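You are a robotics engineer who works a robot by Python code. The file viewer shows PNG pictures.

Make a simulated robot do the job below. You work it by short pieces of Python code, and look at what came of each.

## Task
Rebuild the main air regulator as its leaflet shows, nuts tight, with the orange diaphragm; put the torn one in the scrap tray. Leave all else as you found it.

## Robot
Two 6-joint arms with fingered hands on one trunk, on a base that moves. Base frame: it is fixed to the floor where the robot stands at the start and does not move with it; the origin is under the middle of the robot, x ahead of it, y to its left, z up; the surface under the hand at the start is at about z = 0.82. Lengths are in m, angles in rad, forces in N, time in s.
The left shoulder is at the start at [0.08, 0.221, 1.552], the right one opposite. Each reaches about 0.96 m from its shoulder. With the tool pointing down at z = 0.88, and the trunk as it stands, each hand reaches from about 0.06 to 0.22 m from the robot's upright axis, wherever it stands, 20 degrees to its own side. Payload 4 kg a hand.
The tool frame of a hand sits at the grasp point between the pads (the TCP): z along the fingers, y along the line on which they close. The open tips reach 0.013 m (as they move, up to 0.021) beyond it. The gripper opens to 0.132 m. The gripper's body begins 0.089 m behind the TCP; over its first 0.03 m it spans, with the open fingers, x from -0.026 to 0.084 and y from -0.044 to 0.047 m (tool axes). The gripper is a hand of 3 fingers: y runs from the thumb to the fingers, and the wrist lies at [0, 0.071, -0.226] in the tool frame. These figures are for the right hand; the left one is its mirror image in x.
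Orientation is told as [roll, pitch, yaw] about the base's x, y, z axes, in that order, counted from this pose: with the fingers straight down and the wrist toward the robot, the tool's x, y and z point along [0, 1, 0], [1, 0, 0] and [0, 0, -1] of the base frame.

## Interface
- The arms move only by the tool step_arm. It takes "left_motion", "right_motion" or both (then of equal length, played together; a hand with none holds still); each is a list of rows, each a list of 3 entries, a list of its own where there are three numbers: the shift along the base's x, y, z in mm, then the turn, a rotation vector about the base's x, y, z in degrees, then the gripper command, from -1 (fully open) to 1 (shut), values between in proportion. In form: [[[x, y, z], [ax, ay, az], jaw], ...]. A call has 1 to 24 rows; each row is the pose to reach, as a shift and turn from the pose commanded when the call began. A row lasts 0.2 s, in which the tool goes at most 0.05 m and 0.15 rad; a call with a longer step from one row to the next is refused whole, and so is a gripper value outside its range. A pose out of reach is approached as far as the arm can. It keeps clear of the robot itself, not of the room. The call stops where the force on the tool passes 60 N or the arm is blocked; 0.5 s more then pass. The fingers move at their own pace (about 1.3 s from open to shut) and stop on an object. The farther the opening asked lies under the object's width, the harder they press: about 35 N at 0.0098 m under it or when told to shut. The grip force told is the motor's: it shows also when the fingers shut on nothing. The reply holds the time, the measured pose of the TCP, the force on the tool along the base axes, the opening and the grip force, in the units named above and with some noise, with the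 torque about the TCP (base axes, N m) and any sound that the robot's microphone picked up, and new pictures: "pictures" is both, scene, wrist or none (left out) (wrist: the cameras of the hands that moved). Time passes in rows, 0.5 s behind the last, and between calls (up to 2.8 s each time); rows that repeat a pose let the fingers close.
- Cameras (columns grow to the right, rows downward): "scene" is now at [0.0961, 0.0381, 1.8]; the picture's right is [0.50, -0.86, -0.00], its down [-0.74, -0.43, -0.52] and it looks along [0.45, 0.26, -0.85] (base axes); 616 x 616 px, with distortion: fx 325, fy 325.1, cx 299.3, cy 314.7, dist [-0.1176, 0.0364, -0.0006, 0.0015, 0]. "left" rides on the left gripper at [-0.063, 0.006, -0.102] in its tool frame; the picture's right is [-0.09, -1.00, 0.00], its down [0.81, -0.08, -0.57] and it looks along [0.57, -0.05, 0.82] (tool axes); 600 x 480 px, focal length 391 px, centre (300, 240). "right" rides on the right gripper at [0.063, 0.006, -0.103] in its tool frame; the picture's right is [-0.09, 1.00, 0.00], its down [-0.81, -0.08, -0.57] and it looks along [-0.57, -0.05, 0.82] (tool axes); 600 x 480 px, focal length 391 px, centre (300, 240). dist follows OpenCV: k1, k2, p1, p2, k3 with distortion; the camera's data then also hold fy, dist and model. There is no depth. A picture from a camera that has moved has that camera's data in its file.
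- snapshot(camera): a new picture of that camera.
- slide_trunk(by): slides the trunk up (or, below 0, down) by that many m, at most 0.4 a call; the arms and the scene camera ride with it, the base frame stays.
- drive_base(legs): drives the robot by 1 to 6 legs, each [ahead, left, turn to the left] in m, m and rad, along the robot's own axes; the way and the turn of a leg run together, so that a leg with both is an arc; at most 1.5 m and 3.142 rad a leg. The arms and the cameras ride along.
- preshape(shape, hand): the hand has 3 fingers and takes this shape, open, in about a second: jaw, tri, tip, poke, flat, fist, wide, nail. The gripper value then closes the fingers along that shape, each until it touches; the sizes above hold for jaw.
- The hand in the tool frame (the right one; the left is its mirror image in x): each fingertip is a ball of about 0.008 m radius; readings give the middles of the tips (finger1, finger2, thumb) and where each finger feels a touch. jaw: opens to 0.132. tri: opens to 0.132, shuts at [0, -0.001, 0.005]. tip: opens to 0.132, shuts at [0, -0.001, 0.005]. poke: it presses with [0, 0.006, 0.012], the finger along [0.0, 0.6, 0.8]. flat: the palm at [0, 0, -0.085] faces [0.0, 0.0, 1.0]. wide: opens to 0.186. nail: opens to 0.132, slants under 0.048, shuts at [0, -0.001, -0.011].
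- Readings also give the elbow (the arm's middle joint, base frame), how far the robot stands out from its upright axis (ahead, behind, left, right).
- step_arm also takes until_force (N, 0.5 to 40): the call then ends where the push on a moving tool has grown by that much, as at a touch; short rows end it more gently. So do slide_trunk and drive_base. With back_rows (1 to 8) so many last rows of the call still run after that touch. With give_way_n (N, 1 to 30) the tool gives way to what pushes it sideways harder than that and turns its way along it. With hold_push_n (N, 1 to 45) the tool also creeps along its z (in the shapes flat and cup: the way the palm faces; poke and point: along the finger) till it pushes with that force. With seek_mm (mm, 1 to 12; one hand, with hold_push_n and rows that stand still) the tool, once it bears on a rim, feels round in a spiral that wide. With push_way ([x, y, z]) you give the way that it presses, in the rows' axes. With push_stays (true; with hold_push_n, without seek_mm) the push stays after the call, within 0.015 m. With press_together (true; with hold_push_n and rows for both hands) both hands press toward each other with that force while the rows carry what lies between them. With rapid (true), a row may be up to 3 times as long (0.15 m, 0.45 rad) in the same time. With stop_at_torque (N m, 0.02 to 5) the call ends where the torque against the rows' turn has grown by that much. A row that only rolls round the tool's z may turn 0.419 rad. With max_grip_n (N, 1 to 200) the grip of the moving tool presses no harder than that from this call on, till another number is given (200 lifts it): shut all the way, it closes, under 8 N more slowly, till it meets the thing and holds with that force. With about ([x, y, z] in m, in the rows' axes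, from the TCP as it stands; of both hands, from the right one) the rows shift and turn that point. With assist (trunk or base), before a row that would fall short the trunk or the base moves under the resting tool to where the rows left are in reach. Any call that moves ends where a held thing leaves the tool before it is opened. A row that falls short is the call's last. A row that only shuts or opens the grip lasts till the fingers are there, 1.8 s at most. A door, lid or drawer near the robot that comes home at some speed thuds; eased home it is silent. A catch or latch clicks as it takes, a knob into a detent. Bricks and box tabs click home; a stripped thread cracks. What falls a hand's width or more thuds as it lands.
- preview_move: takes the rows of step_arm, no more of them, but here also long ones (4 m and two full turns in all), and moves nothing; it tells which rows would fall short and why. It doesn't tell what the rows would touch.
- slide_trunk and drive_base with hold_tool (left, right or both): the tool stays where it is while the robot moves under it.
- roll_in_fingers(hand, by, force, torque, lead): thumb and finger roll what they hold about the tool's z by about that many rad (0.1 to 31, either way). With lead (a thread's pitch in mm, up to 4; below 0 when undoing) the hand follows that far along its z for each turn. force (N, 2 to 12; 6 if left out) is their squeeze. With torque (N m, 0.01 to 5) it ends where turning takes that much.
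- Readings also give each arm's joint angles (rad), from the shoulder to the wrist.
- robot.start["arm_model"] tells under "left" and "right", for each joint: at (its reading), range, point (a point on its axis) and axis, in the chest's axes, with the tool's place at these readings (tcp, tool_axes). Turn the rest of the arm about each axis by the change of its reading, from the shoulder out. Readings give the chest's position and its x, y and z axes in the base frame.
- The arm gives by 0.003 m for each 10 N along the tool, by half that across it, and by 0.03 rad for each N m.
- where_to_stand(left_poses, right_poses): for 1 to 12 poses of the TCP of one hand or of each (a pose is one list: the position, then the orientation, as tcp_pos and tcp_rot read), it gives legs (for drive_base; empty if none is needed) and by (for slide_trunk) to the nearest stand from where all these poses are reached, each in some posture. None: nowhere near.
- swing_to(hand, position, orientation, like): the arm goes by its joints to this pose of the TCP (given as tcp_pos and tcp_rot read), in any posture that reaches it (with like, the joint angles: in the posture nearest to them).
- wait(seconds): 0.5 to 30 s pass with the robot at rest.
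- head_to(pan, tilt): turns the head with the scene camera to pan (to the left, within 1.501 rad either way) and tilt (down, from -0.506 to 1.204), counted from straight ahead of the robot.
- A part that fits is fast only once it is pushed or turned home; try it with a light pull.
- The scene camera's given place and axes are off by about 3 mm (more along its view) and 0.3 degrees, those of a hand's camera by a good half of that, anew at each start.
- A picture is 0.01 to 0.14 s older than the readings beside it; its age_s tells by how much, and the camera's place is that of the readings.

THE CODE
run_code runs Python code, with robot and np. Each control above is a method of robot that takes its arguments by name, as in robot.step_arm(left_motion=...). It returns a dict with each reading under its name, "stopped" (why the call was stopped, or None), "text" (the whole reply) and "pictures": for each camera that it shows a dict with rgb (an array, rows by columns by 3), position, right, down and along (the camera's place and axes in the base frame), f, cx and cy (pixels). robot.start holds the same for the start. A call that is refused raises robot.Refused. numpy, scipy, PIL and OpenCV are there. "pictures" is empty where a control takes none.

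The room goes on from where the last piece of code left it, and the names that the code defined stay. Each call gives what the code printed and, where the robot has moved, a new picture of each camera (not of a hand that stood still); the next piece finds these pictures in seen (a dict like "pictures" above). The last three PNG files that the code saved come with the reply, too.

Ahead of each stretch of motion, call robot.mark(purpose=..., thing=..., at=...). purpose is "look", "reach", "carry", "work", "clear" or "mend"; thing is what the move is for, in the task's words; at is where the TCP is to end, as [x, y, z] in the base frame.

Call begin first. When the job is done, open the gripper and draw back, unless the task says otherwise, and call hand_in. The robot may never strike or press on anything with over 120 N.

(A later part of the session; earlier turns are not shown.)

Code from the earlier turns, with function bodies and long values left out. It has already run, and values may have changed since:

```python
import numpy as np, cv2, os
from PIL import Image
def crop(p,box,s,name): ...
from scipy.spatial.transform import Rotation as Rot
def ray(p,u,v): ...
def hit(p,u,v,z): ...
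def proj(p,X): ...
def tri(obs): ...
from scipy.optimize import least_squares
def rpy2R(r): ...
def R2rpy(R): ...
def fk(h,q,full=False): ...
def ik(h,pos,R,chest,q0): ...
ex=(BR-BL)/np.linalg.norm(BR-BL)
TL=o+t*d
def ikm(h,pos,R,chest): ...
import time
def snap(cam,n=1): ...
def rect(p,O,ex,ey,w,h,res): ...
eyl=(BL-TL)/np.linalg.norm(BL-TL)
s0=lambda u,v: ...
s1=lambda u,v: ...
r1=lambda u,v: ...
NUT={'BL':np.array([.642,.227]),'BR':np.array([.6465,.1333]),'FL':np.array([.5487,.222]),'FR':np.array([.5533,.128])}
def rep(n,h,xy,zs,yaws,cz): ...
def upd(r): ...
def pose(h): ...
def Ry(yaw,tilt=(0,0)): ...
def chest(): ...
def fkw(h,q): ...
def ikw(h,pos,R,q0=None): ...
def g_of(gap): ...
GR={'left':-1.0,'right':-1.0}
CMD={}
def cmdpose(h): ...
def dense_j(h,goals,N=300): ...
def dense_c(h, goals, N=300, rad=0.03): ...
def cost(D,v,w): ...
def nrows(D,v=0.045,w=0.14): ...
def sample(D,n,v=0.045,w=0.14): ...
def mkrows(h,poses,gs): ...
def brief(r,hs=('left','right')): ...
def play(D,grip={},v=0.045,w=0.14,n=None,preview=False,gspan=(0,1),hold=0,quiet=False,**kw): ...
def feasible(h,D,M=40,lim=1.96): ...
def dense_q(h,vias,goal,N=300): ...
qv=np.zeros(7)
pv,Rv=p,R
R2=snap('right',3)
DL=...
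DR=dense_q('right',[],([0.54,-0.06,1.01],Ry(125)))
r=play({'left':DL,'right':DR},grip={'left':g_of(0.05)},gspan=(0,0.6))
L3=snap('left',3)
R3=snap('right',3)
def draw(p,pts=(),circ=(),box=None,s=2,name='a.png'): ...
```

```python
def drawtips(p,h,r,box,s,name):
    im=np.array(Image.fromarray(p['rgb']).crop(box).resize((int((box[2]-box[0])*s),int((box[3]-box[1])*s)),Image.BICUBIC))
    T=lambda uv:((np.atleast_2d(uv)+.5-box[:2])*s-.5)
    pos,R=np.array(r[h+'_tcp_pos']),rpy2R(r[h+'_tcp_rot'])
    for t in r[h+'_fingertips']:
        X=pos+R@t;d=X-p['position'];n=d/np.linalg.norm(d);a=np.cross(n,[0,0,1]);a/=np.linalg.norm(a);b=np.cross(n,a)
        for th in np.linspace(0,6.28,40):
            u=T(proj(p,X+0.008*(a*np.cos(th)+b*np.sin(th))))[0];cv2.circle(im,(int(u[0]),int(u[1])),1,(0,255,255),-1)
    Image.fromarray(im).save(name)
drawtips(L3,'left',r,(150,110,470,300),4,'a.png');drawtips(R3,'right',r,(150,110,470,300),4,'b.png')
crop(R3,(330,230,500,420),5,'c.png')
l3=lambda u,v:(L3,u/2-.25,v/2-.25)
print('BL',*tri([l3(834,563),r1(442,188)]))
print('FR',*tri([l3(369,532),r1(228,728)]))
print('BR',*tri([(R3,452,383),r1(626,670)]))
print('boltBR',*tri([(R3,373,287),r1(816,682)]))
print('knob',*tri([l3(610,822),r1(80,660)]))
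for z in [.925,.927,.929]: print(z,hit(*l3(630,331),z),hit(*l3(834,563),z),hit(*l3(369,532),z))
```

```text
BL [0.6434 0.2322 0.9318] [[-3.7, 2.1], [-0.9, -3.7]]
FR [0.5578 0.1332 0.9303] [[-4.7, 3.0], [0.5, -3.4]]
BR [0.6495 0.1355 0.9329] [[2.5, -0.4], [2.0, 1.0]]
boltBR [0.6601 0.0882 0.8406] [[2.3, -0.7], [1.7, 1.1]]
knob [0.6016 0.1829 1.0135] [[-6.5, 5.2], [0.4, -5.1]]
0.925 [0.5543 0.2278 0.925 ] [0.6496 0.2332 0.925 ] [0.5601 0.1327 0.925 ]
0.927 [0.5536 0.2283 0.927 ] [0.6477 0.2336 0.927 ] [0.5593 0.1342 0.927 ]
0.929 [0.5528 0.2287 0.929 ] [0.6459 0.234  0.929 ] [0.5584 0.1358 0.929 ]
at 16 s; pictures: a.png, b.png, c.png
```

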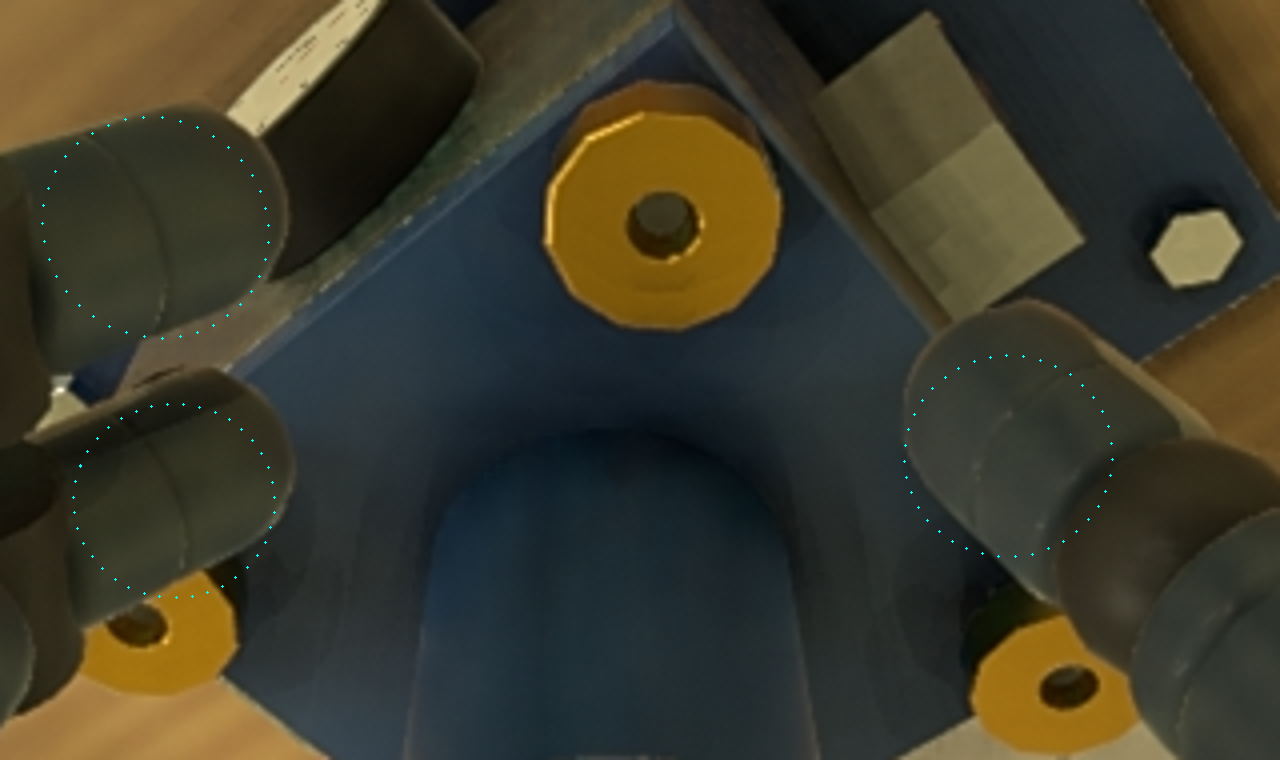

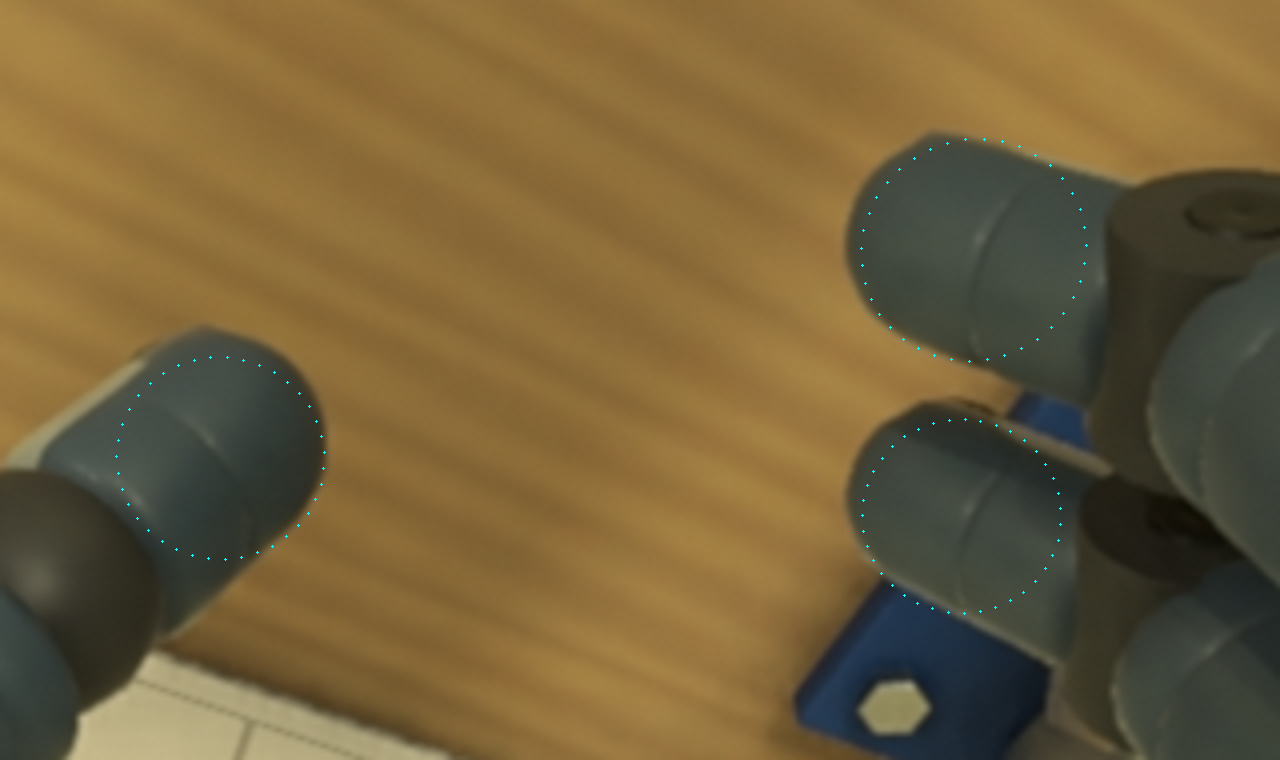

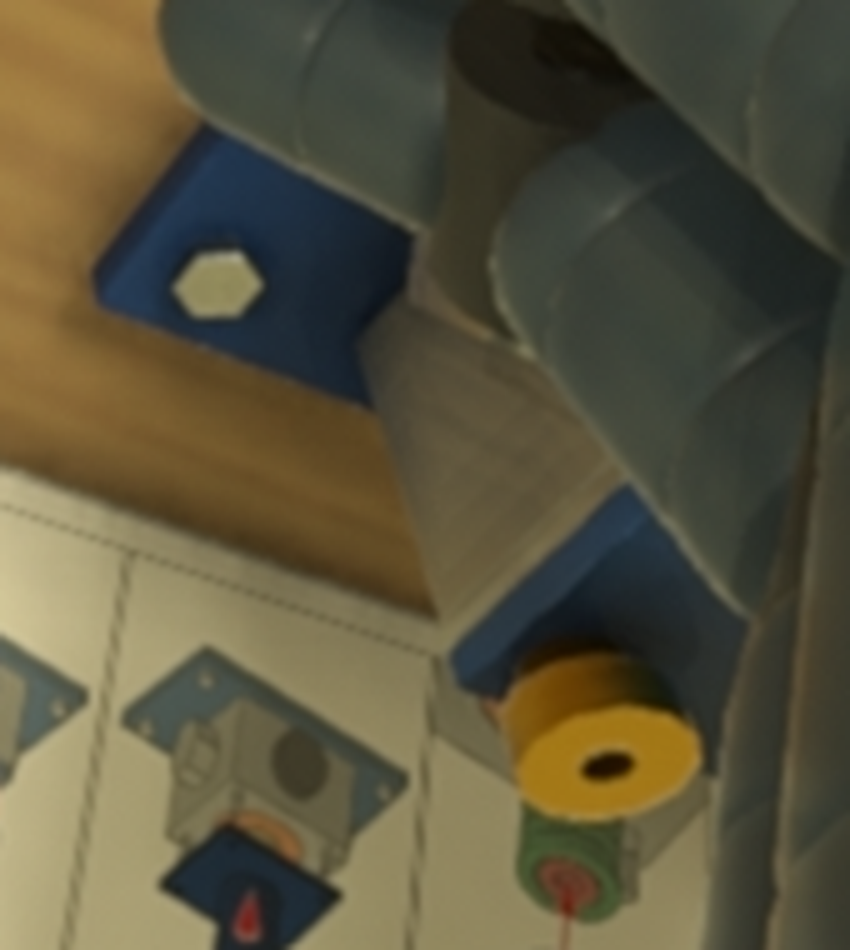

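```python
OFF={'left':np.zeros(6),'right':np.zeros(6),'scene':np.zeros(6)}
def corr(p,cam,o=None,extra=None):
    o=OFF[cam] if o is None else o
    if extra is not None: o=o+extra
    A=np.c_[p['right'],p['down'],p['along']];U,_,Vt=np.linalg.svd(A);A=U@Vt
    q=dict(p);q['position']=np.array(p['position'])+A@o[:3]
    B=A@Rot.from_rotvec(o[3:]).as_matrix();q['right'],q['down'],q['along']=B.T;return q
OBS=[]
def ob(name,cam,t,sig=0.6): OBS.append((name,cam,t[0],t[1],t[2],sig))
for n,t in dict(BL=s1(276,504),BR=s1(429,572),FL=s1(216,644),FR=s1(376,716),knob=s1(357,557),boltBR=s1(464,648),boltFR=s1(408,808),boltFL=s1(114,669),boltBL=s1(182,521)).items(): ob(n,'scene',(t[0],t[1]+.1,t[2]+.1),0.4)
for n,t in dict(BL=r1(442,188),BR=r1(626,670),knob=r1(80,660),boltBR=r1(816,682),boltFR=r1(443,735)).items(): ob(n,'right',(t[0],t[1]+.125,t[2]+.125),1.5 if n=='knob' else .6)
ob('BR','right',(R3,330+608/5-.4,230+764/5-.4));ob('boltBR','right',(R3,330+218/5-.4,230+285/5-.4))
l3b=lambda u,v:(L3,150+u/4-.375,110+v/4-.375)
ob('FL','left',l3b(664,226));ob('BL','left',l3b(1069,686));ob('FR','left',l3b(137,623));ob('boltBL','left',l3b(1196,248));ob('boltFL','left',l3(728,90));ob('knob','left',l3(610,819),1.5)
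SG={'FL':(-1,1),'FR':(-1,-1),'BL':(1,1),'BR':(1,-1)}
def ba(verbose=True):
    names=sorted({o[0] for o in OBS if o[0] not in SG});pics=[]
    for o in OBS:
        if not any(o[2] is p for p in pics): pics.append(o[2])
    pid=[[i for i,p in enumerate(pics) if p is o[2]][0] for o in OBS]
    X0=[]
    for n in names:
        oo=[(o[2],o[3],o[4]) for o in OBS if o[0]==n]
        X0.append(tri(oo)[0] if len(oo)>1 else hit(*oo[0],0.9))
    x0=np.r_[.602,.183,.929,.047,.05,np.zeros(18),np.ravel(X0),np.zeros(6*len(pics))]
    def unpack(x):
        c,s=np.cos(x[4]),np.sin(x[4]);Pn={k:np.r_[x[0]+x[3]*(c*a-s*b),x[1]+x[3]*(s*a+c*b),x[2]] for k,(a,b) in SG.items()}
        Pn.update({n:x[23+3*i:26+3*i] for i,n in enumerate(names)})
        return Pn,{'left':x[5:11],'right':x[11:17],'scene':x[17:23]},x[23+3*len(names):].reshape(-1,6)
    def f(x):
        Pn,O,E=unpack(x);res=[];cache={}
        for o,k in zip(OBS,pid):
            if k not in cache: cache[k]=corr(o[2],o[1],O[o[1]],E[k])
            res+=list((proj(cache[k],Pn[o[0]])-[o[3],o[4]])/o[5])
        for c in ['left','right']: res+=list(O[c]/np.r_[.0015,.0015,.002,.003,.003,.003])
        res+=list(O['scene']/np.r_[.003,.003,.005,.005,.005,.005])
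        res+=list((E/np.r_[.0003,.0003,.0003,.001,.001,.001]).ravel())
        return np.array(res)
    s=least_squares(f,x0,x_scale=1e-3);Pn,O,E=unpack(s.x);OFF.update(O)
    sd=np.sqrt(np.diag(np.linalg.inv(s.jac.T@s.jac)))
    if verbose:
        print('centre,z,half,rot',s.x[:5],'sd',sd[:5],'cost',s.cost,'max res',np.abs(s.fun[:2*len(OBS)]).max())
        for k in Pn: print(k,Pn[k])
        for k in O: print(k,O[k])
    return Pn,s.x[:5]
PT,SQ=ba()
rr=[robot.snapshot(camera='left') for i in range(3)];print(rr[0].keys());print([x['pictures']['left']['position'] for x in rr],[x['pictures']['left']['along'] for x in rr])
draw(corr(L3,'left'),[PT[k] for k in SG],[(PT[k],.014) for k in SG]+[(PT['FL']-[0,0,.01],.014),(PT['knob'],.016),(np.r_[SQ[:2],.911],.024),(np.r_[SQ[:2],.98],.024)],box=(150,100,470,450),s=3)
```

```text
centre,z,half,rot [0.601  0.182  0.9294 0.0469 0.0526] sd [0.0007 0.001  0.0015 0.0002 0.0036] cost 10.69138042798935 max res 1.9364448279017665
FL [0.5518 0.2263 0.9294]
FR [0.5567 0.1327 0.9294]
BL [0.6454 0.2312 0.9294]
BR [0.6503 0.1376 0.9294]
boltBL [0.6567 0.2801 0.8261]
boltBR [0.6608 0.0902 0.8364]
boltFL [0.5381 0.2735 0.8495]
boltFR [0.5516 0.0842 0.8371]
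knob [0.6013 0.1818 1.0112]
left [-0.0027  0.0004 -0.001  -0.0015 -0.0009  0.0014]
right [ 0.0016 -0.0017 -0.0002  0.0012  0.0024  0.0012]
scene [ 0.0005 -0.0029  0.0017  0.0035 -0.0023  0.0014]
dict_keys(['stopped', 'text', 'taken', 'pictures'])
[array([0.4875, 0.2688, 1.0981]), array([0.4875, 0.2688, 1.0981]), array([0.4875, 0.2688, 1.0981])] [array([ 0.4612, -0.3437, -0.818 ]), array([ 0.4612, -0.3437, -0.818 ]), array([ 0.4612, -0.3437, -0.818 ])]
at 16 s; pictures: a.png
```

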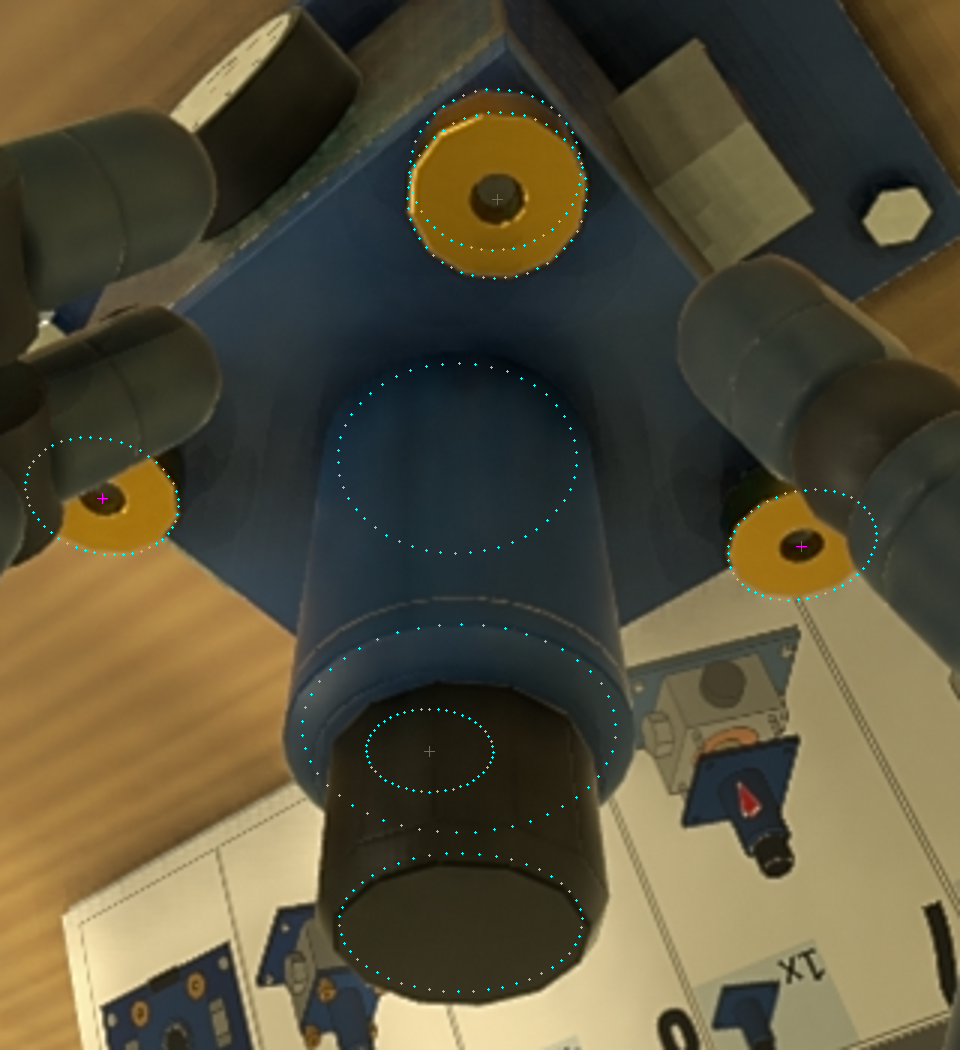

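```python
CMD.clear()
robot.mark(purpose="reach",thing="front left nut",at=PT['FL'].round(4).tolist())
p=PT['FL'].copy();p[2]=0.930
r=play({'left':dense_c('left',[(p+[0,0,0.025],Ry(-136)),(p,Ry(-136))],rad=0.02)},v=0.02,grip={'left':g_of(0.042)})
L4=snap('left',3)
draw(corr(L4,'left'),[PT[k] for k in SG],[(PT[k],.014) for k in SG]+[(PT['FL']-[0,0,.01],.014)],box=(150,100,470,340),s=4)
```

```text
t 17.3 stopped None chest z 1.5512 left joints allow a turn about the tool's z of: [1.047, -0.873]
  left pos [0.5508, 0.2267, 0.9276] rot [  -0.3   -0.1 -136.1] F [-0.3, 0.3, -0.2] T [0.02, -0.01, -0.01] gap 0.0421 gf 0.0 
    tips [[-0.0121, 0.0291, 0.005], [0.0123, 0.03, 0.0049], [-0.0001, -0.0298, 0.0039]] q [-0.653, 0.017, 0.0, 1.6, -0.689, -1.511, -1.721]
at 17 s; pictures: scene, left, a.png
```

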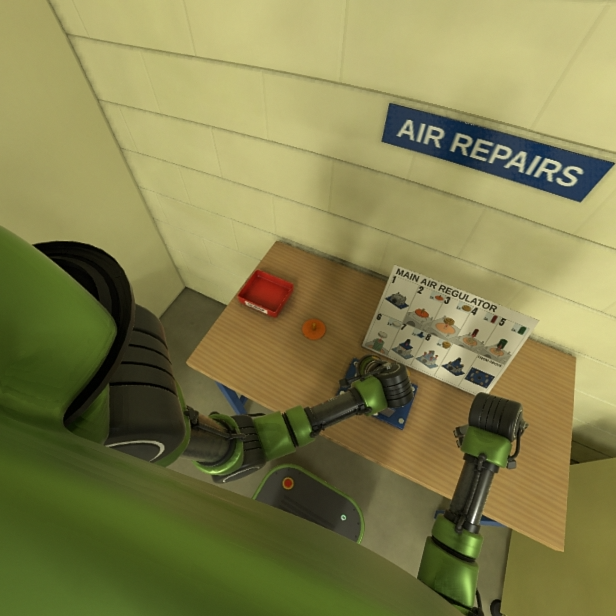

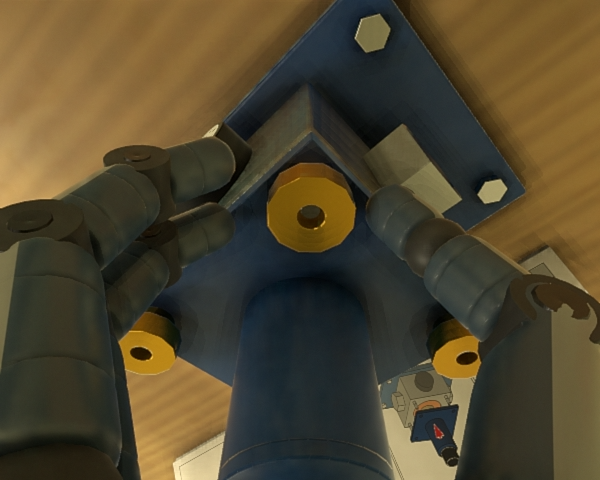

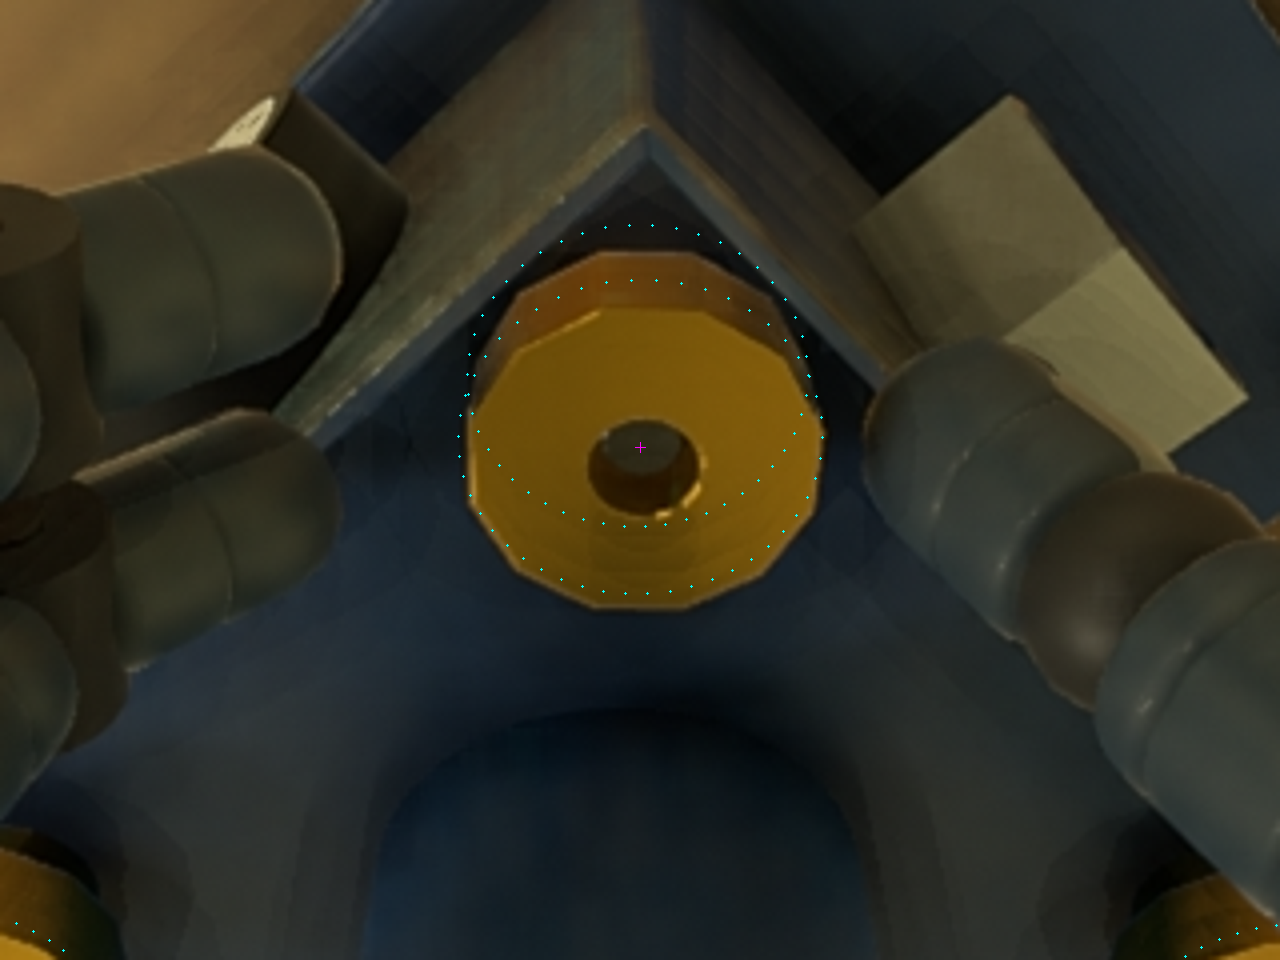

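```python
l4=lambda u,v:(L4,150+u/4-.375,100+v/4-.375)
ob('FL','left',l4(644,468));ob('FR','left',(L4,140.5,353.5));ob('BL','left',(L4,463,357.5));ob('boltBL','left',(L4,491.5,190.5));ob('boltFL','left',(L4,372.5,33))
PRI={'left':np.array([-0.0008,0.0012,0,0,0,0]),'right':np.array([0.0005,0.0002,0,0,0,0])}
def ba(verbose=True,pn=0.0007,ps=0.0008):
    names=sorted({o[0] for o in OBS if o[0] not in SG});pics=[]
    for o in OBS:
        if not any(o[2] is p for p in pics): pics.append(o[2])
    pid=[[i for i,p in enumerate(pics) if p is o[2]][0] for o in OBS]
    X0=[]
    for n in names:
        oo=[(o[2],o[3],o[4]) for o in OBS if o[0]==n]
        X0.append(tri(oo)[0] if len(oo)>1 else hit(*oo[0],0.9))
    x0=np.r_[.602,.183,.929,.047,.05,np.zeros(18),np.ravel(X0),np.zeros(6*len(pics))]
    def unpack(x):
        c,s=np.cos(x[4]),np.sin(x[4]);Pn={k:np.r_[x[0]+x[3]*(c*a-s*b),x[1]+x[3]*(s*a+c*b),x[2]] for k,(a,b) in SG.items()}
        Pn.update({n:x[23+3*i:26+3*i] for i,n in enumerate(names)})
        return Pn,{'left':x[5:11],'right':x[11:17],'scene':x[17:23]},x[23+3*len(names):].reshape(-1,6)
    def f(x):
        Pn,O,E=unpack(x);res=[];cache={}
        for o,k in zip(OBS,pid):
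            if k not in cache: cache[k]=corr(o[2],o[1],O[o[1]],E[k])
            res+=list((proj(cache[k],Pn[o[0]])-[o[3],o[4]])/o[5])
        for c in ['left','right']:
            res+=list(O[c]/np.r_[.0018,.0018,.002,.003,.003,.003])
            res+=[(O[c][0]+0.12*O[c][4]-PRI[c][0])/ps,(O[c][1]-0.12*O[c][3]-PRI[c][1])/(1.5*ps)]
        res+=list(O['scene']/np.r_[.003,.003,.005,.005,.005,.005])
        res+=list((E/np.r_[pn,pn,pn,.002,.002,.002]).ravel())
        return np.array(res)
    s=least_squares(f,x0,x_scale=1e-3);Pn,O,E=unpack(s.x);OFF.update(O)
    sd=np.sqrt(np.diag(np.linalg.inv(s.jac.T@s.jac)))
    if verbose:
        print('centre,z,half,rot',s.x[:5],'sd',sd[:5],'cost',s.cost,'max res',np.abs(s.fun[:2*len(OBS)]).max())
        for k in Pn: print(k,Pn[k])
        for k in O: print(k,O[k])
        print((E*1000).round(1))
    return Pn,s.x[:5]
PT,SQ=ba()
pos,R=pose('left');print('nut in tool',R.T@(PT['FL']-pos))
print('cam in tool',R.T@(L4['position']-pos),R.T@L4['along'],R.T@L4['right'])
print(robot.snapshot(camera='left')['text'])
```

```text
centre,z,half,rot [0.6022 0.1822 0.9305 0.0467 0.0477] sd [0.0007 0.0008 0.0013 0.0002 0.0032] cost 20.1208660228938 max res 2.040161995894418
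FL [0.5534 0.2266 0.9305]
FR [0.5578 0.1333 0.9305]
BL [0.6466 0.231  0.9305]
BR [0.6511 0.1378 0.9305]
boltBL [0.6531 0.2803 0.8366]
boltBR [0.6617 0.0904 0.8375]
boltFL [0.541  0.2743 0.8465]
boltFR [0.5528 0.0845 0.8379]
knob [0.6025 0.1818 1.0122]
left [-0.0018  0.0008 -0.0016 -0.0018  0.0023  0.0024]
right [ 0.0009 -0.0008 -0.0001  0.0006  0.0028  0.0022]
scene [ 0.001  -0.0033  0.0016  0.0041 -0.0019  0.002 ]
[[ 0.1 -0.2  0.   0.7 -0.3  0.3]
 [ 0.5 -0.5  0.1  1.   1.2  1.3]
 [ 0.2  0.1 -0.1 -0.4  0.6 -0.3]
 [-0.6  0.7  0.3 -1.1 -0.3  2.4]
 [-0.3 -0.6 -0.5  0.4  0.8 -1.3]]
nut in tool [ 0.0019 -0.0017 -0.0029]
cam in tool [-0.0608  0.0056 -0.1044] [ 0.5729 -0.0548  0.8177] [-0.0924 -0.9957 -0.0019]
taken
at 17 s; pictures: none, as the robot has not moved
```

```python
def nudge(h,d,g=None,n=1,hold=0,dyaw=0,**kw):
    d=np.array(d,float);g0=GR[h];g=g0 if g is None else g
    rows=[[(d*1000*(i+1)/n).round(3).tolist(),[0,0,dyaw*(i+1)/n],g if kw.pop('gnow',False) else g0+(g-g0)*(i+1)/n] for i in range(n)]
    rows+=[rows[-1]]*hold
    r=upd(robot.step_arm(**{h+'_motion':rows},**kw));GR[h]=g
    if h in CMD:
        if r['stopped']: CMD.pop(h)
        else: CMD[h]=(CMD[h][0]+d,Rot.from_rotvec([0,0,np.radians(dyaw)]).as_matrix()@CMD[h][1])
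    brief(r,[h]);return r
CMD.clear()
d=R@np.array([0.0019,-0.0027,-0.0029])
r=upd(robot.step_arm(left_motion=[[(d*1000).tolist(),[0,0,0],g_of(0.036)],[(d*1000).tolist(),[0,0,0],1.0],[(d*1000).tolist(),[0,0,0],1.0],[(d*1000).tolist(),[0,0,0],1.0]],max_grip_n=8));GR['left']=1.0
print(r['text'])
L5=snap('left',3)
draw(corr(L5,'left'),[PT[k] for k in SG],[(PT[k],.014) for k in SG]+[(PT['FL']-[0,0,.01],.014)],box=(150,100,470,340),s=4)
```

```text
time_s: 19.2
left_tcp_pos: [0.5554, 0.2262, 0.932]
left_tcp_rot: [-0.006, -0.002, -2.378]
left_contact_force: [0.3, 0.0, 0.8]
left_mean force: [0.05, -0.52, 0.0]
left_torque: [-0.05, -0.01, -0.01]
left_finger_gap: 0.0199
left_finger_force: 5.4
left_shape: tip
left_fingertips: [[-0.0122, 0.0174, 0.0048], [0.0119, 0.0147, 0.0045], [-0.0003, -0.0204, 0.0037]]
left_touch: [[-0.0097, 0.0109, 0.0053], [0.0092, 0.01, 0.0059], [-0.0022, -0.0138, 0.0034]]
left_joint angles: [-0.644, 0.023, 0.0, 1.6, -0.688, -1.51, -1.731]
left_elbow: [0.2287, 0.3813, 1.1787]
right_tcp_pos: [0.5392, -0.0618, 1.0109]
right_tcp_rot: [-0.004, -0.004, 2.18]
right_contact_force: [0.5, 0.0, 0.8]
right_mean force: [0.0, -0.11, 0.03]
right_torque: [-0.01, -0.02, 0.03]
right_finger_gap: 0.0412
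right_finger_force: 0.0
right_shape: tip
right_fingertips: [[0.012, 0.0286, 0.0047], [-0.0124, 0.0289, 0.0056], [-0.0003, -0.03, 0.0041]]
right_joint angles: [-0.086, -0.187, 0.0, 2.046, -0.588, -1.48, -2.155]
right_elbow: [0.1594, -0.0342, 1.1767]
left joints allow a turn about the tool's z of: [1.047, -0.873]
trunk travel left (down, up): [-0.804, 0.036]
robot x, y, heading: [0.1128, 0.1913, -0.0]
stands out: [0.497, 0.29, 0.32, 0.315]
chest position: [0.1135, 0.1895, 1.5512]
chest axes: [[1.0, -0.0001, -0.0015], [0.0001, 1.0, 0.0004], [0.0015, -0.0004, 1.0]]
head pan, tilt: [0.525, 1.019]
at 19 s; pictures: scene, left, a.png
```

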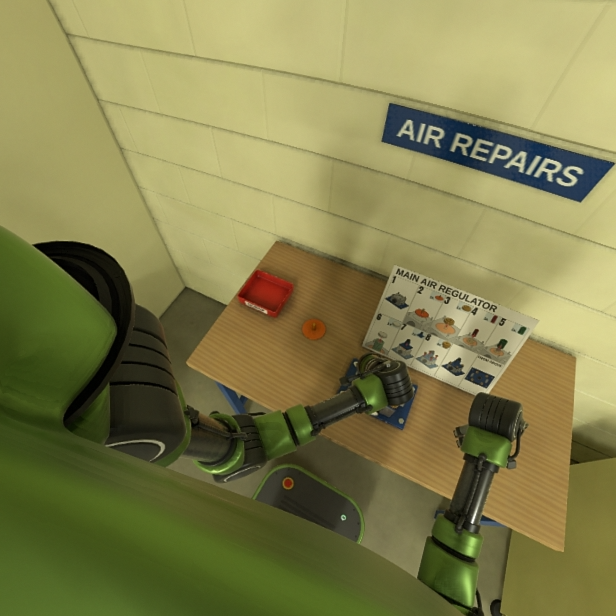

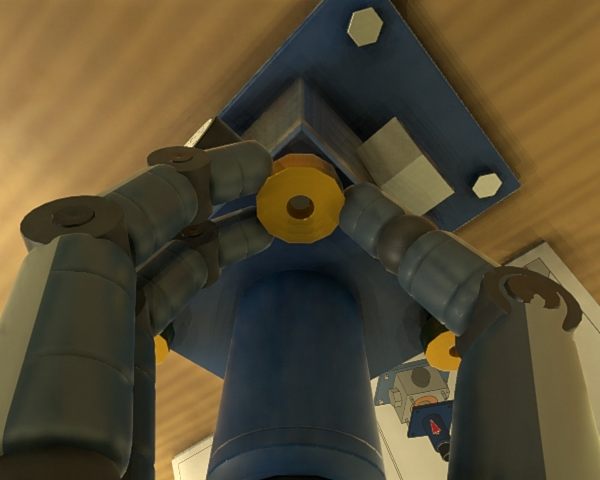

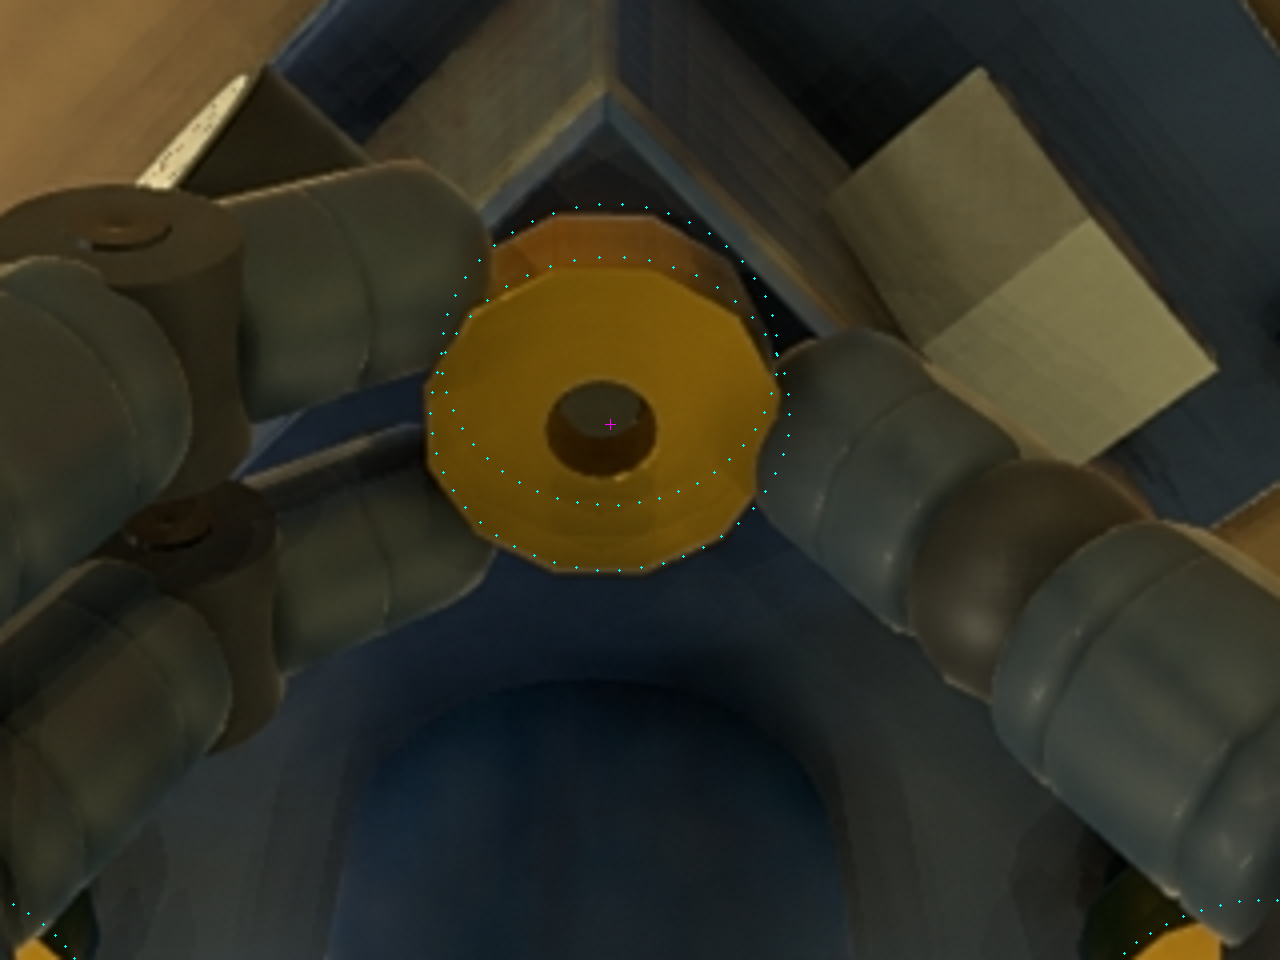

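```python
def circ3(r,h):
    T=np.array(r[h+'_fingertips'])[:,:2];A=2*(T[1:]-T[0]);b=(T[1:]**2).sum(1)-(T[0]**2).sum();c=np.linalg.solve(A,b);return c,np.linalg.norm(T[0]-c)
print(circ3(r,'left'))
robot.mark(purpose="work",thing="front left nut",at=[0.554,0.2274,0.932])
pos,R=pose('left')
r=nudge('left',R@np.array([-0.0017,0,0.0008]))
r=upd(robot.roll_in_fingers(hand='left',by=-4.0,force=9,lead=-1.25));print(r['text'])
L6=snap('left',3)
draw(corr(L6,'left'),[PT[k] for k in SG],[(PT[k],.014) for k in SG],box=(150,100,470,340),s=4)
```

```text
(array([-0.002 , -0.0002]), np.float64(0.020317307144979178))
t 20.0 stopped None chest z 1.5512 left_touch: [[-0.0099, 0.0113, 0.0056], [0.0088, 0.0103, 0.0053], [-0.0014, -0.0142, 0.0039]] left joints allow a turn about the tool's z of: [1.047, -0.873]
  left pos [0.5552, 0.2264, 0.9317] rot [  -0.3   -0.1 -136.2] F [2.4, -1.8, 1.2] T [0.01, 0.01, 0.0] gap 0.0204 gf 8.1 
    tips [[-0.0122, 0.0174, 0.0048], [0.0119, 0.0147, 0.0045], [-0.0003, -0.0204, 0.0037]] q [-0.644, 0.019, 0.0, 1.602, -0.688, -1.508, -1.731]
time_s: 63.5
left_tcp_pos: [0.5553, 0.2286, 0.9313]
left_tcp_rot: [0.002, -0.008, -2.56]
left_contact_force: [0.3, -1.1, 0.4]
left_mean force: [-0.49, 0.19, -0.35]
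left_torque: [-0.01, 0.01, 0.01]
left_finger_gap: 0.0288
left_finger_force: 0.1
left_shape: tip
left_fingertips: [[-0.0121, 0.0231, 0.0053], [0.0118, 0.0227, 0.0055], [0.0004, -0.0238, 0.0043]]
left_joint angles: [-0.628, -0.016, 0.0, 1.646, -0.651, -1.389, -1.888]
left_elbow: [0.2177, 0.3964, 1.1745]
right_tcp_pos: [0.5392, -0.0618, 1.0109]
right_tcp_rot: [-0.004, -0.004, 2.18]
right_contact_force: [0.0, 0.4, -0.5]
right_mean force: [0.1, -0.09, 0.1]
right_torque: [0.03, -0.03, 0.01]
right_finger_gap: 0.0412
right_finger_force: 0.1
right_shape: tip
right_fingertips: [[0.012, 0.0286, 0.0047], [-0.0124, 0.0289, 0.0056], [-0.0003, -0.03, 0.0041]]
right_joint angles: [-0.086, -0.187, 0.0, 2.044, -0.588, -1.48, -2.155]
right_elbow: [0.1594, -0.0342, 1.1767]
trunk travel left (down, up): [-0.804, 0.036]
robot x, y, heading: [0.1128, 0.1913, -0.0]
stands out: [0.504, 0.29, 0.32, 0.315]
chest position: [0.1142, 0.1908, 1.5504]
chest axes: [[1.0, -0.0001, -0.0015], [0.0001, 1.0, 0.0004], [0.0015, -0.0004, 1.0]]
head pan, tilt: [0.525, 1.019]
fingers rolled: -3.997
strokes: 5
at 64 s; pictures: scene, left, a.png
```

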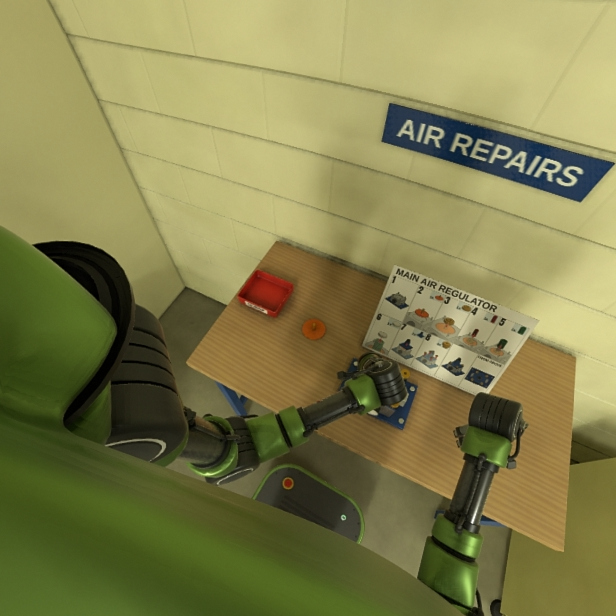

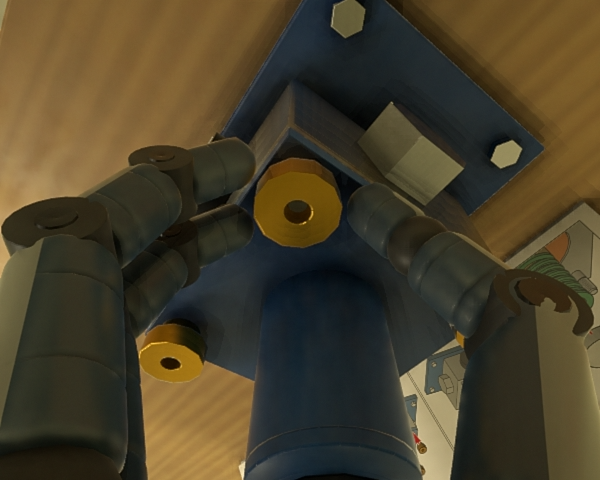

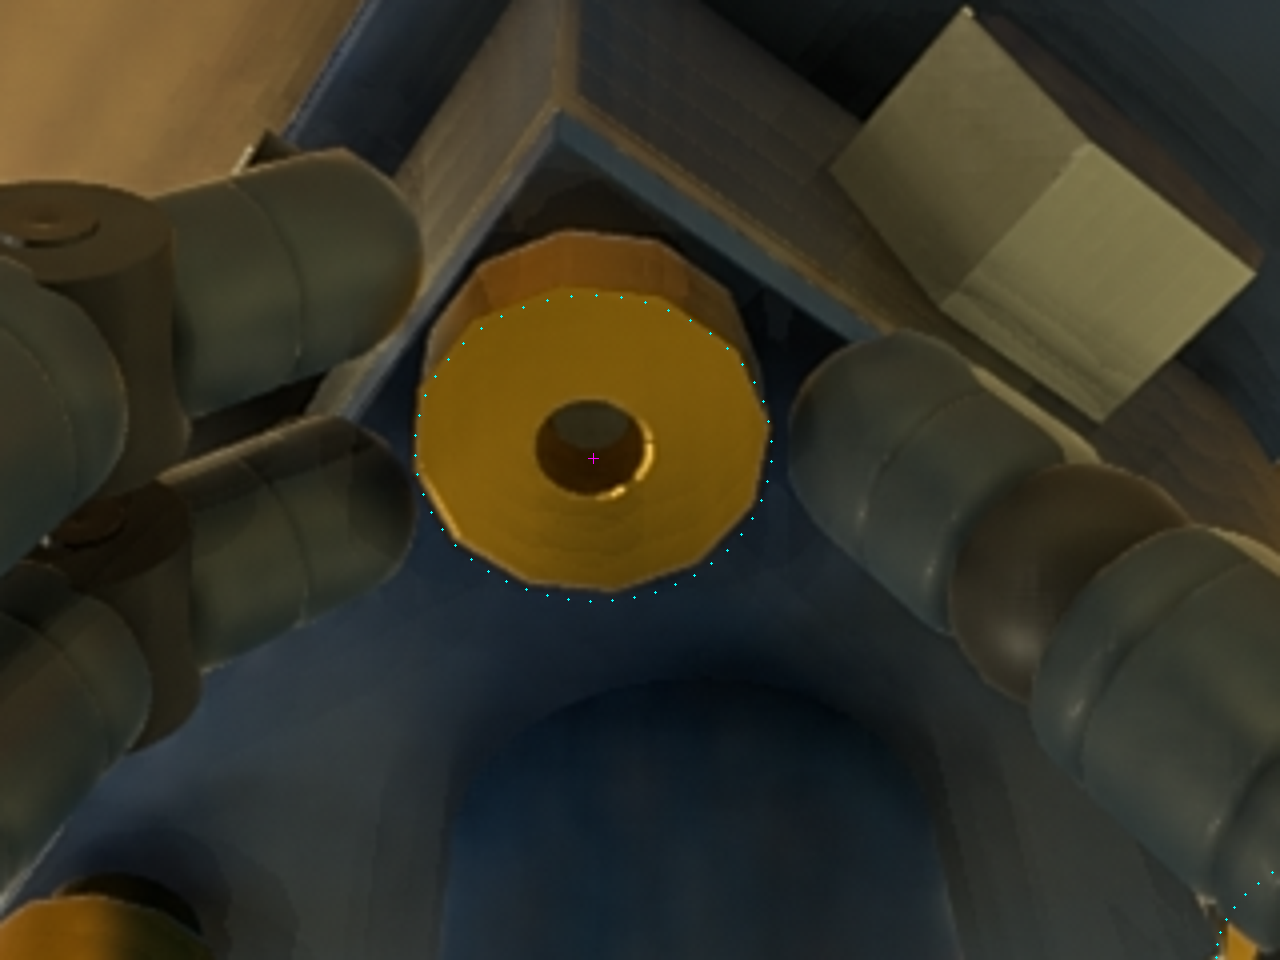

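```python
GR['left']=g_of(0.0288);CMD.clear()
r=nudge('left',[-0.0005,-0.0008,0.0005],dyaw=13.5,n=2)
t0=time.time()
r=upd(robot.roll_in_fingers(hand='left',by=-19.0,force=9,lead=-1.5));brief(r,['left']);print(time.time()-t0)
L7=snap('left',3)
draw(corr(L7,'left'),[PT[k] for k in SG],[(PT[k],.014) for k in SG],box=(150,100,470,340),s=4)
```

```text
t 64.4 stopped None chest z 1.5504 left joints allow a turn about the tool's z of: [1.047, -0.698]
  left pos [0.5547, 0.2276, 0.9334] rot [   0.1   -0.5 -133.2] F [-0.9, 0.5, -0.2] T [0.01, -0.02, -0.01] gap 0.0288 gf 0.1 
    tips [[-0.0121, 0.0231, 0.0053], [0.0118, 0.0227, 0.0055], [0.0004, -0.0238, 0.0043]] q [-0.641, 0.024, 0.0, 1.604, -0.684, -1.541, -1.693]
t 132.1 stopped None chest z 1.5504 left_mean force: [0.48, -0.16, -0.11] right_mean force: [0.03, 0.08, 0.08] fingers rolled: -4.468 strokes: 6
  left pos [0.5523, 0.2278, 0.9324] rot [   0.2   -0.6 -117.3] F [-0.3, 0.4, -0.3] T [0.0, 0.02, -0.03] gap 0.0251 gf 0.0 
    tips [[-0.0121, 0.0192, 0.0051], [0.0119, 0.0193, 0.0046], [-0.0001, -0.0206, 0.0029]] q [-0.637, 0.072, 0.0, 1.553, -0.686, -1.71, -1.477]
162.22048377990723
at 132 s; pictures: scene, left, a.png
```

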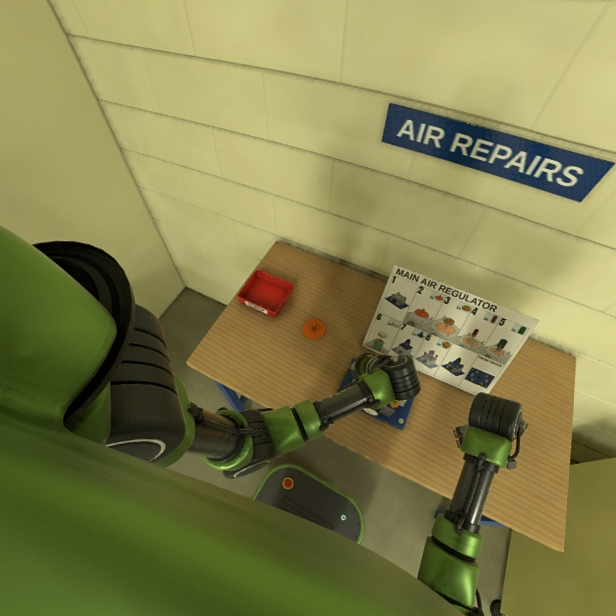

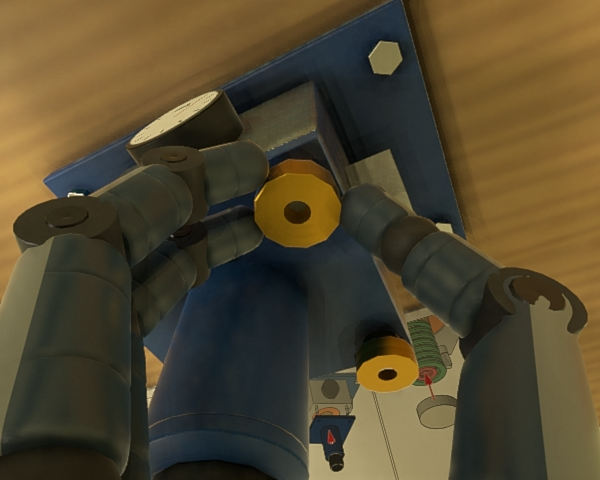

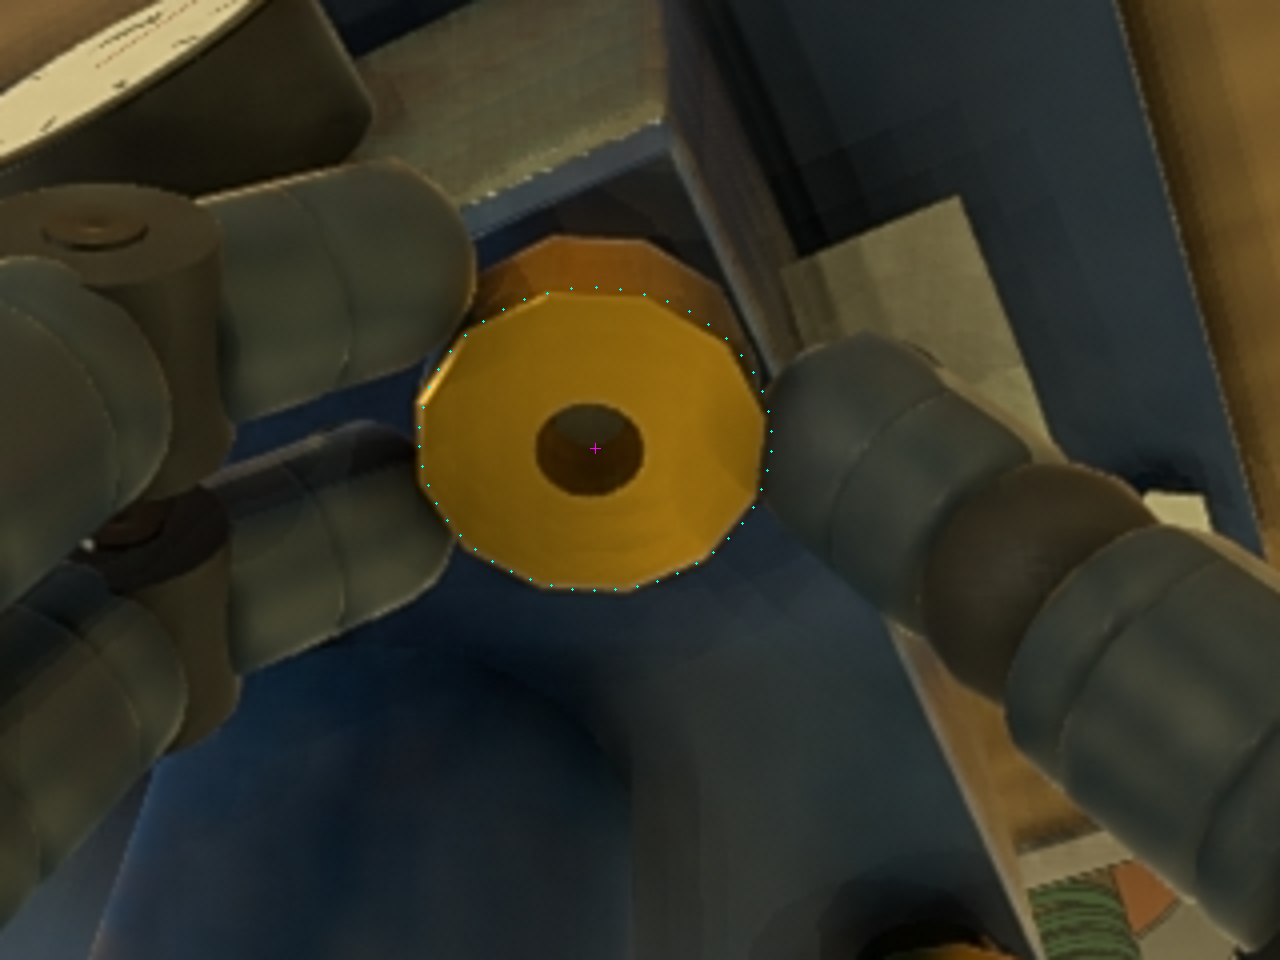

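```python
print(r['text'])
ims=[np.array(Image.fromarray(p['rgb']).crop((u-20,v-20,u+20,v+20)).resize((400,400),Image.BICUBIC)) for p,u,v in [(L4,311,217),(L5,300,207),(L6,298,212),(L7,297,212)]]
Image.fromarray(np.clip(np.hstack(ims).astype(float)*1.8,0,255).astype(np.uint8)).save('a.png')
```

```text
time_s: 132.1
left_tcp_pos: [0.5523, 0.2278, 0.9324]
left_tcp_rot: [0.004, -0.011, -2.048]
left_contact_force: [-0.3, 0.4, -0.3]
left_mean force: [0.48, -0.16, -0.11]
left_torque: [0.0, 0.02, -0.03]
left_finger_gap: 0.0251
left_finger_force: 0.0
left_shape: tip
left_fingertips: [[-0.0121, 0.0192, 0.0051], [0.0119, 0.0193, 0.0046], [-0.0001, -0.0206, 0.0029]]
left_joint angles: [-0.637, 0.072, 0.0, 1.553, -0.686, -1.71, -1.477]
left_elbow: [0.2427, 0.3725, 1.1786]
right_tcp_pos: [0.5392, -0.0618, 1.0109]
right_tcp_rot: [-0.004, -0.004, 2.18]
right_contact_force: [-0.2, -0.4, 0.1]
right_mean force: [0.03, 0.08, 0.08]
right_torque: [0.01, 0.01, 0.0]
right_finger_gap: 0.0412
right_finger_force: 0.0
right_shape: tip
right_fingertips: [[0.012, 0.0286, 0.0047], [-0.0124, 0.0289, 0.0056], [-0.0003, -0.03, 0.0041]]
right_joint angles: [-0.086, -0.187, 0.0, 2.046, -0.588, -1.48, -2.155]
right_elbow: [0.1594, -0.0342, 1.1767]
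trunk travel left (down, up): [-0.804, 0.036]
robot x, y, heading: [0.1128, 0.1913, -0.0]
stands out: [0.485, 0.29, 0.32, 0.315]
chest position: [0.1143, 0.1907, 1.5504]
chest axes: [[1.0, -0.0001, -0.0016], [0.0001, 1.0, 0.0004], [0.0016, -0.0004, 1.0]]
head pan, tilt: [0.525, 1.019]
fingers rolled: -4.468
strokes: 6
at 132 s; pictures: a.png
```

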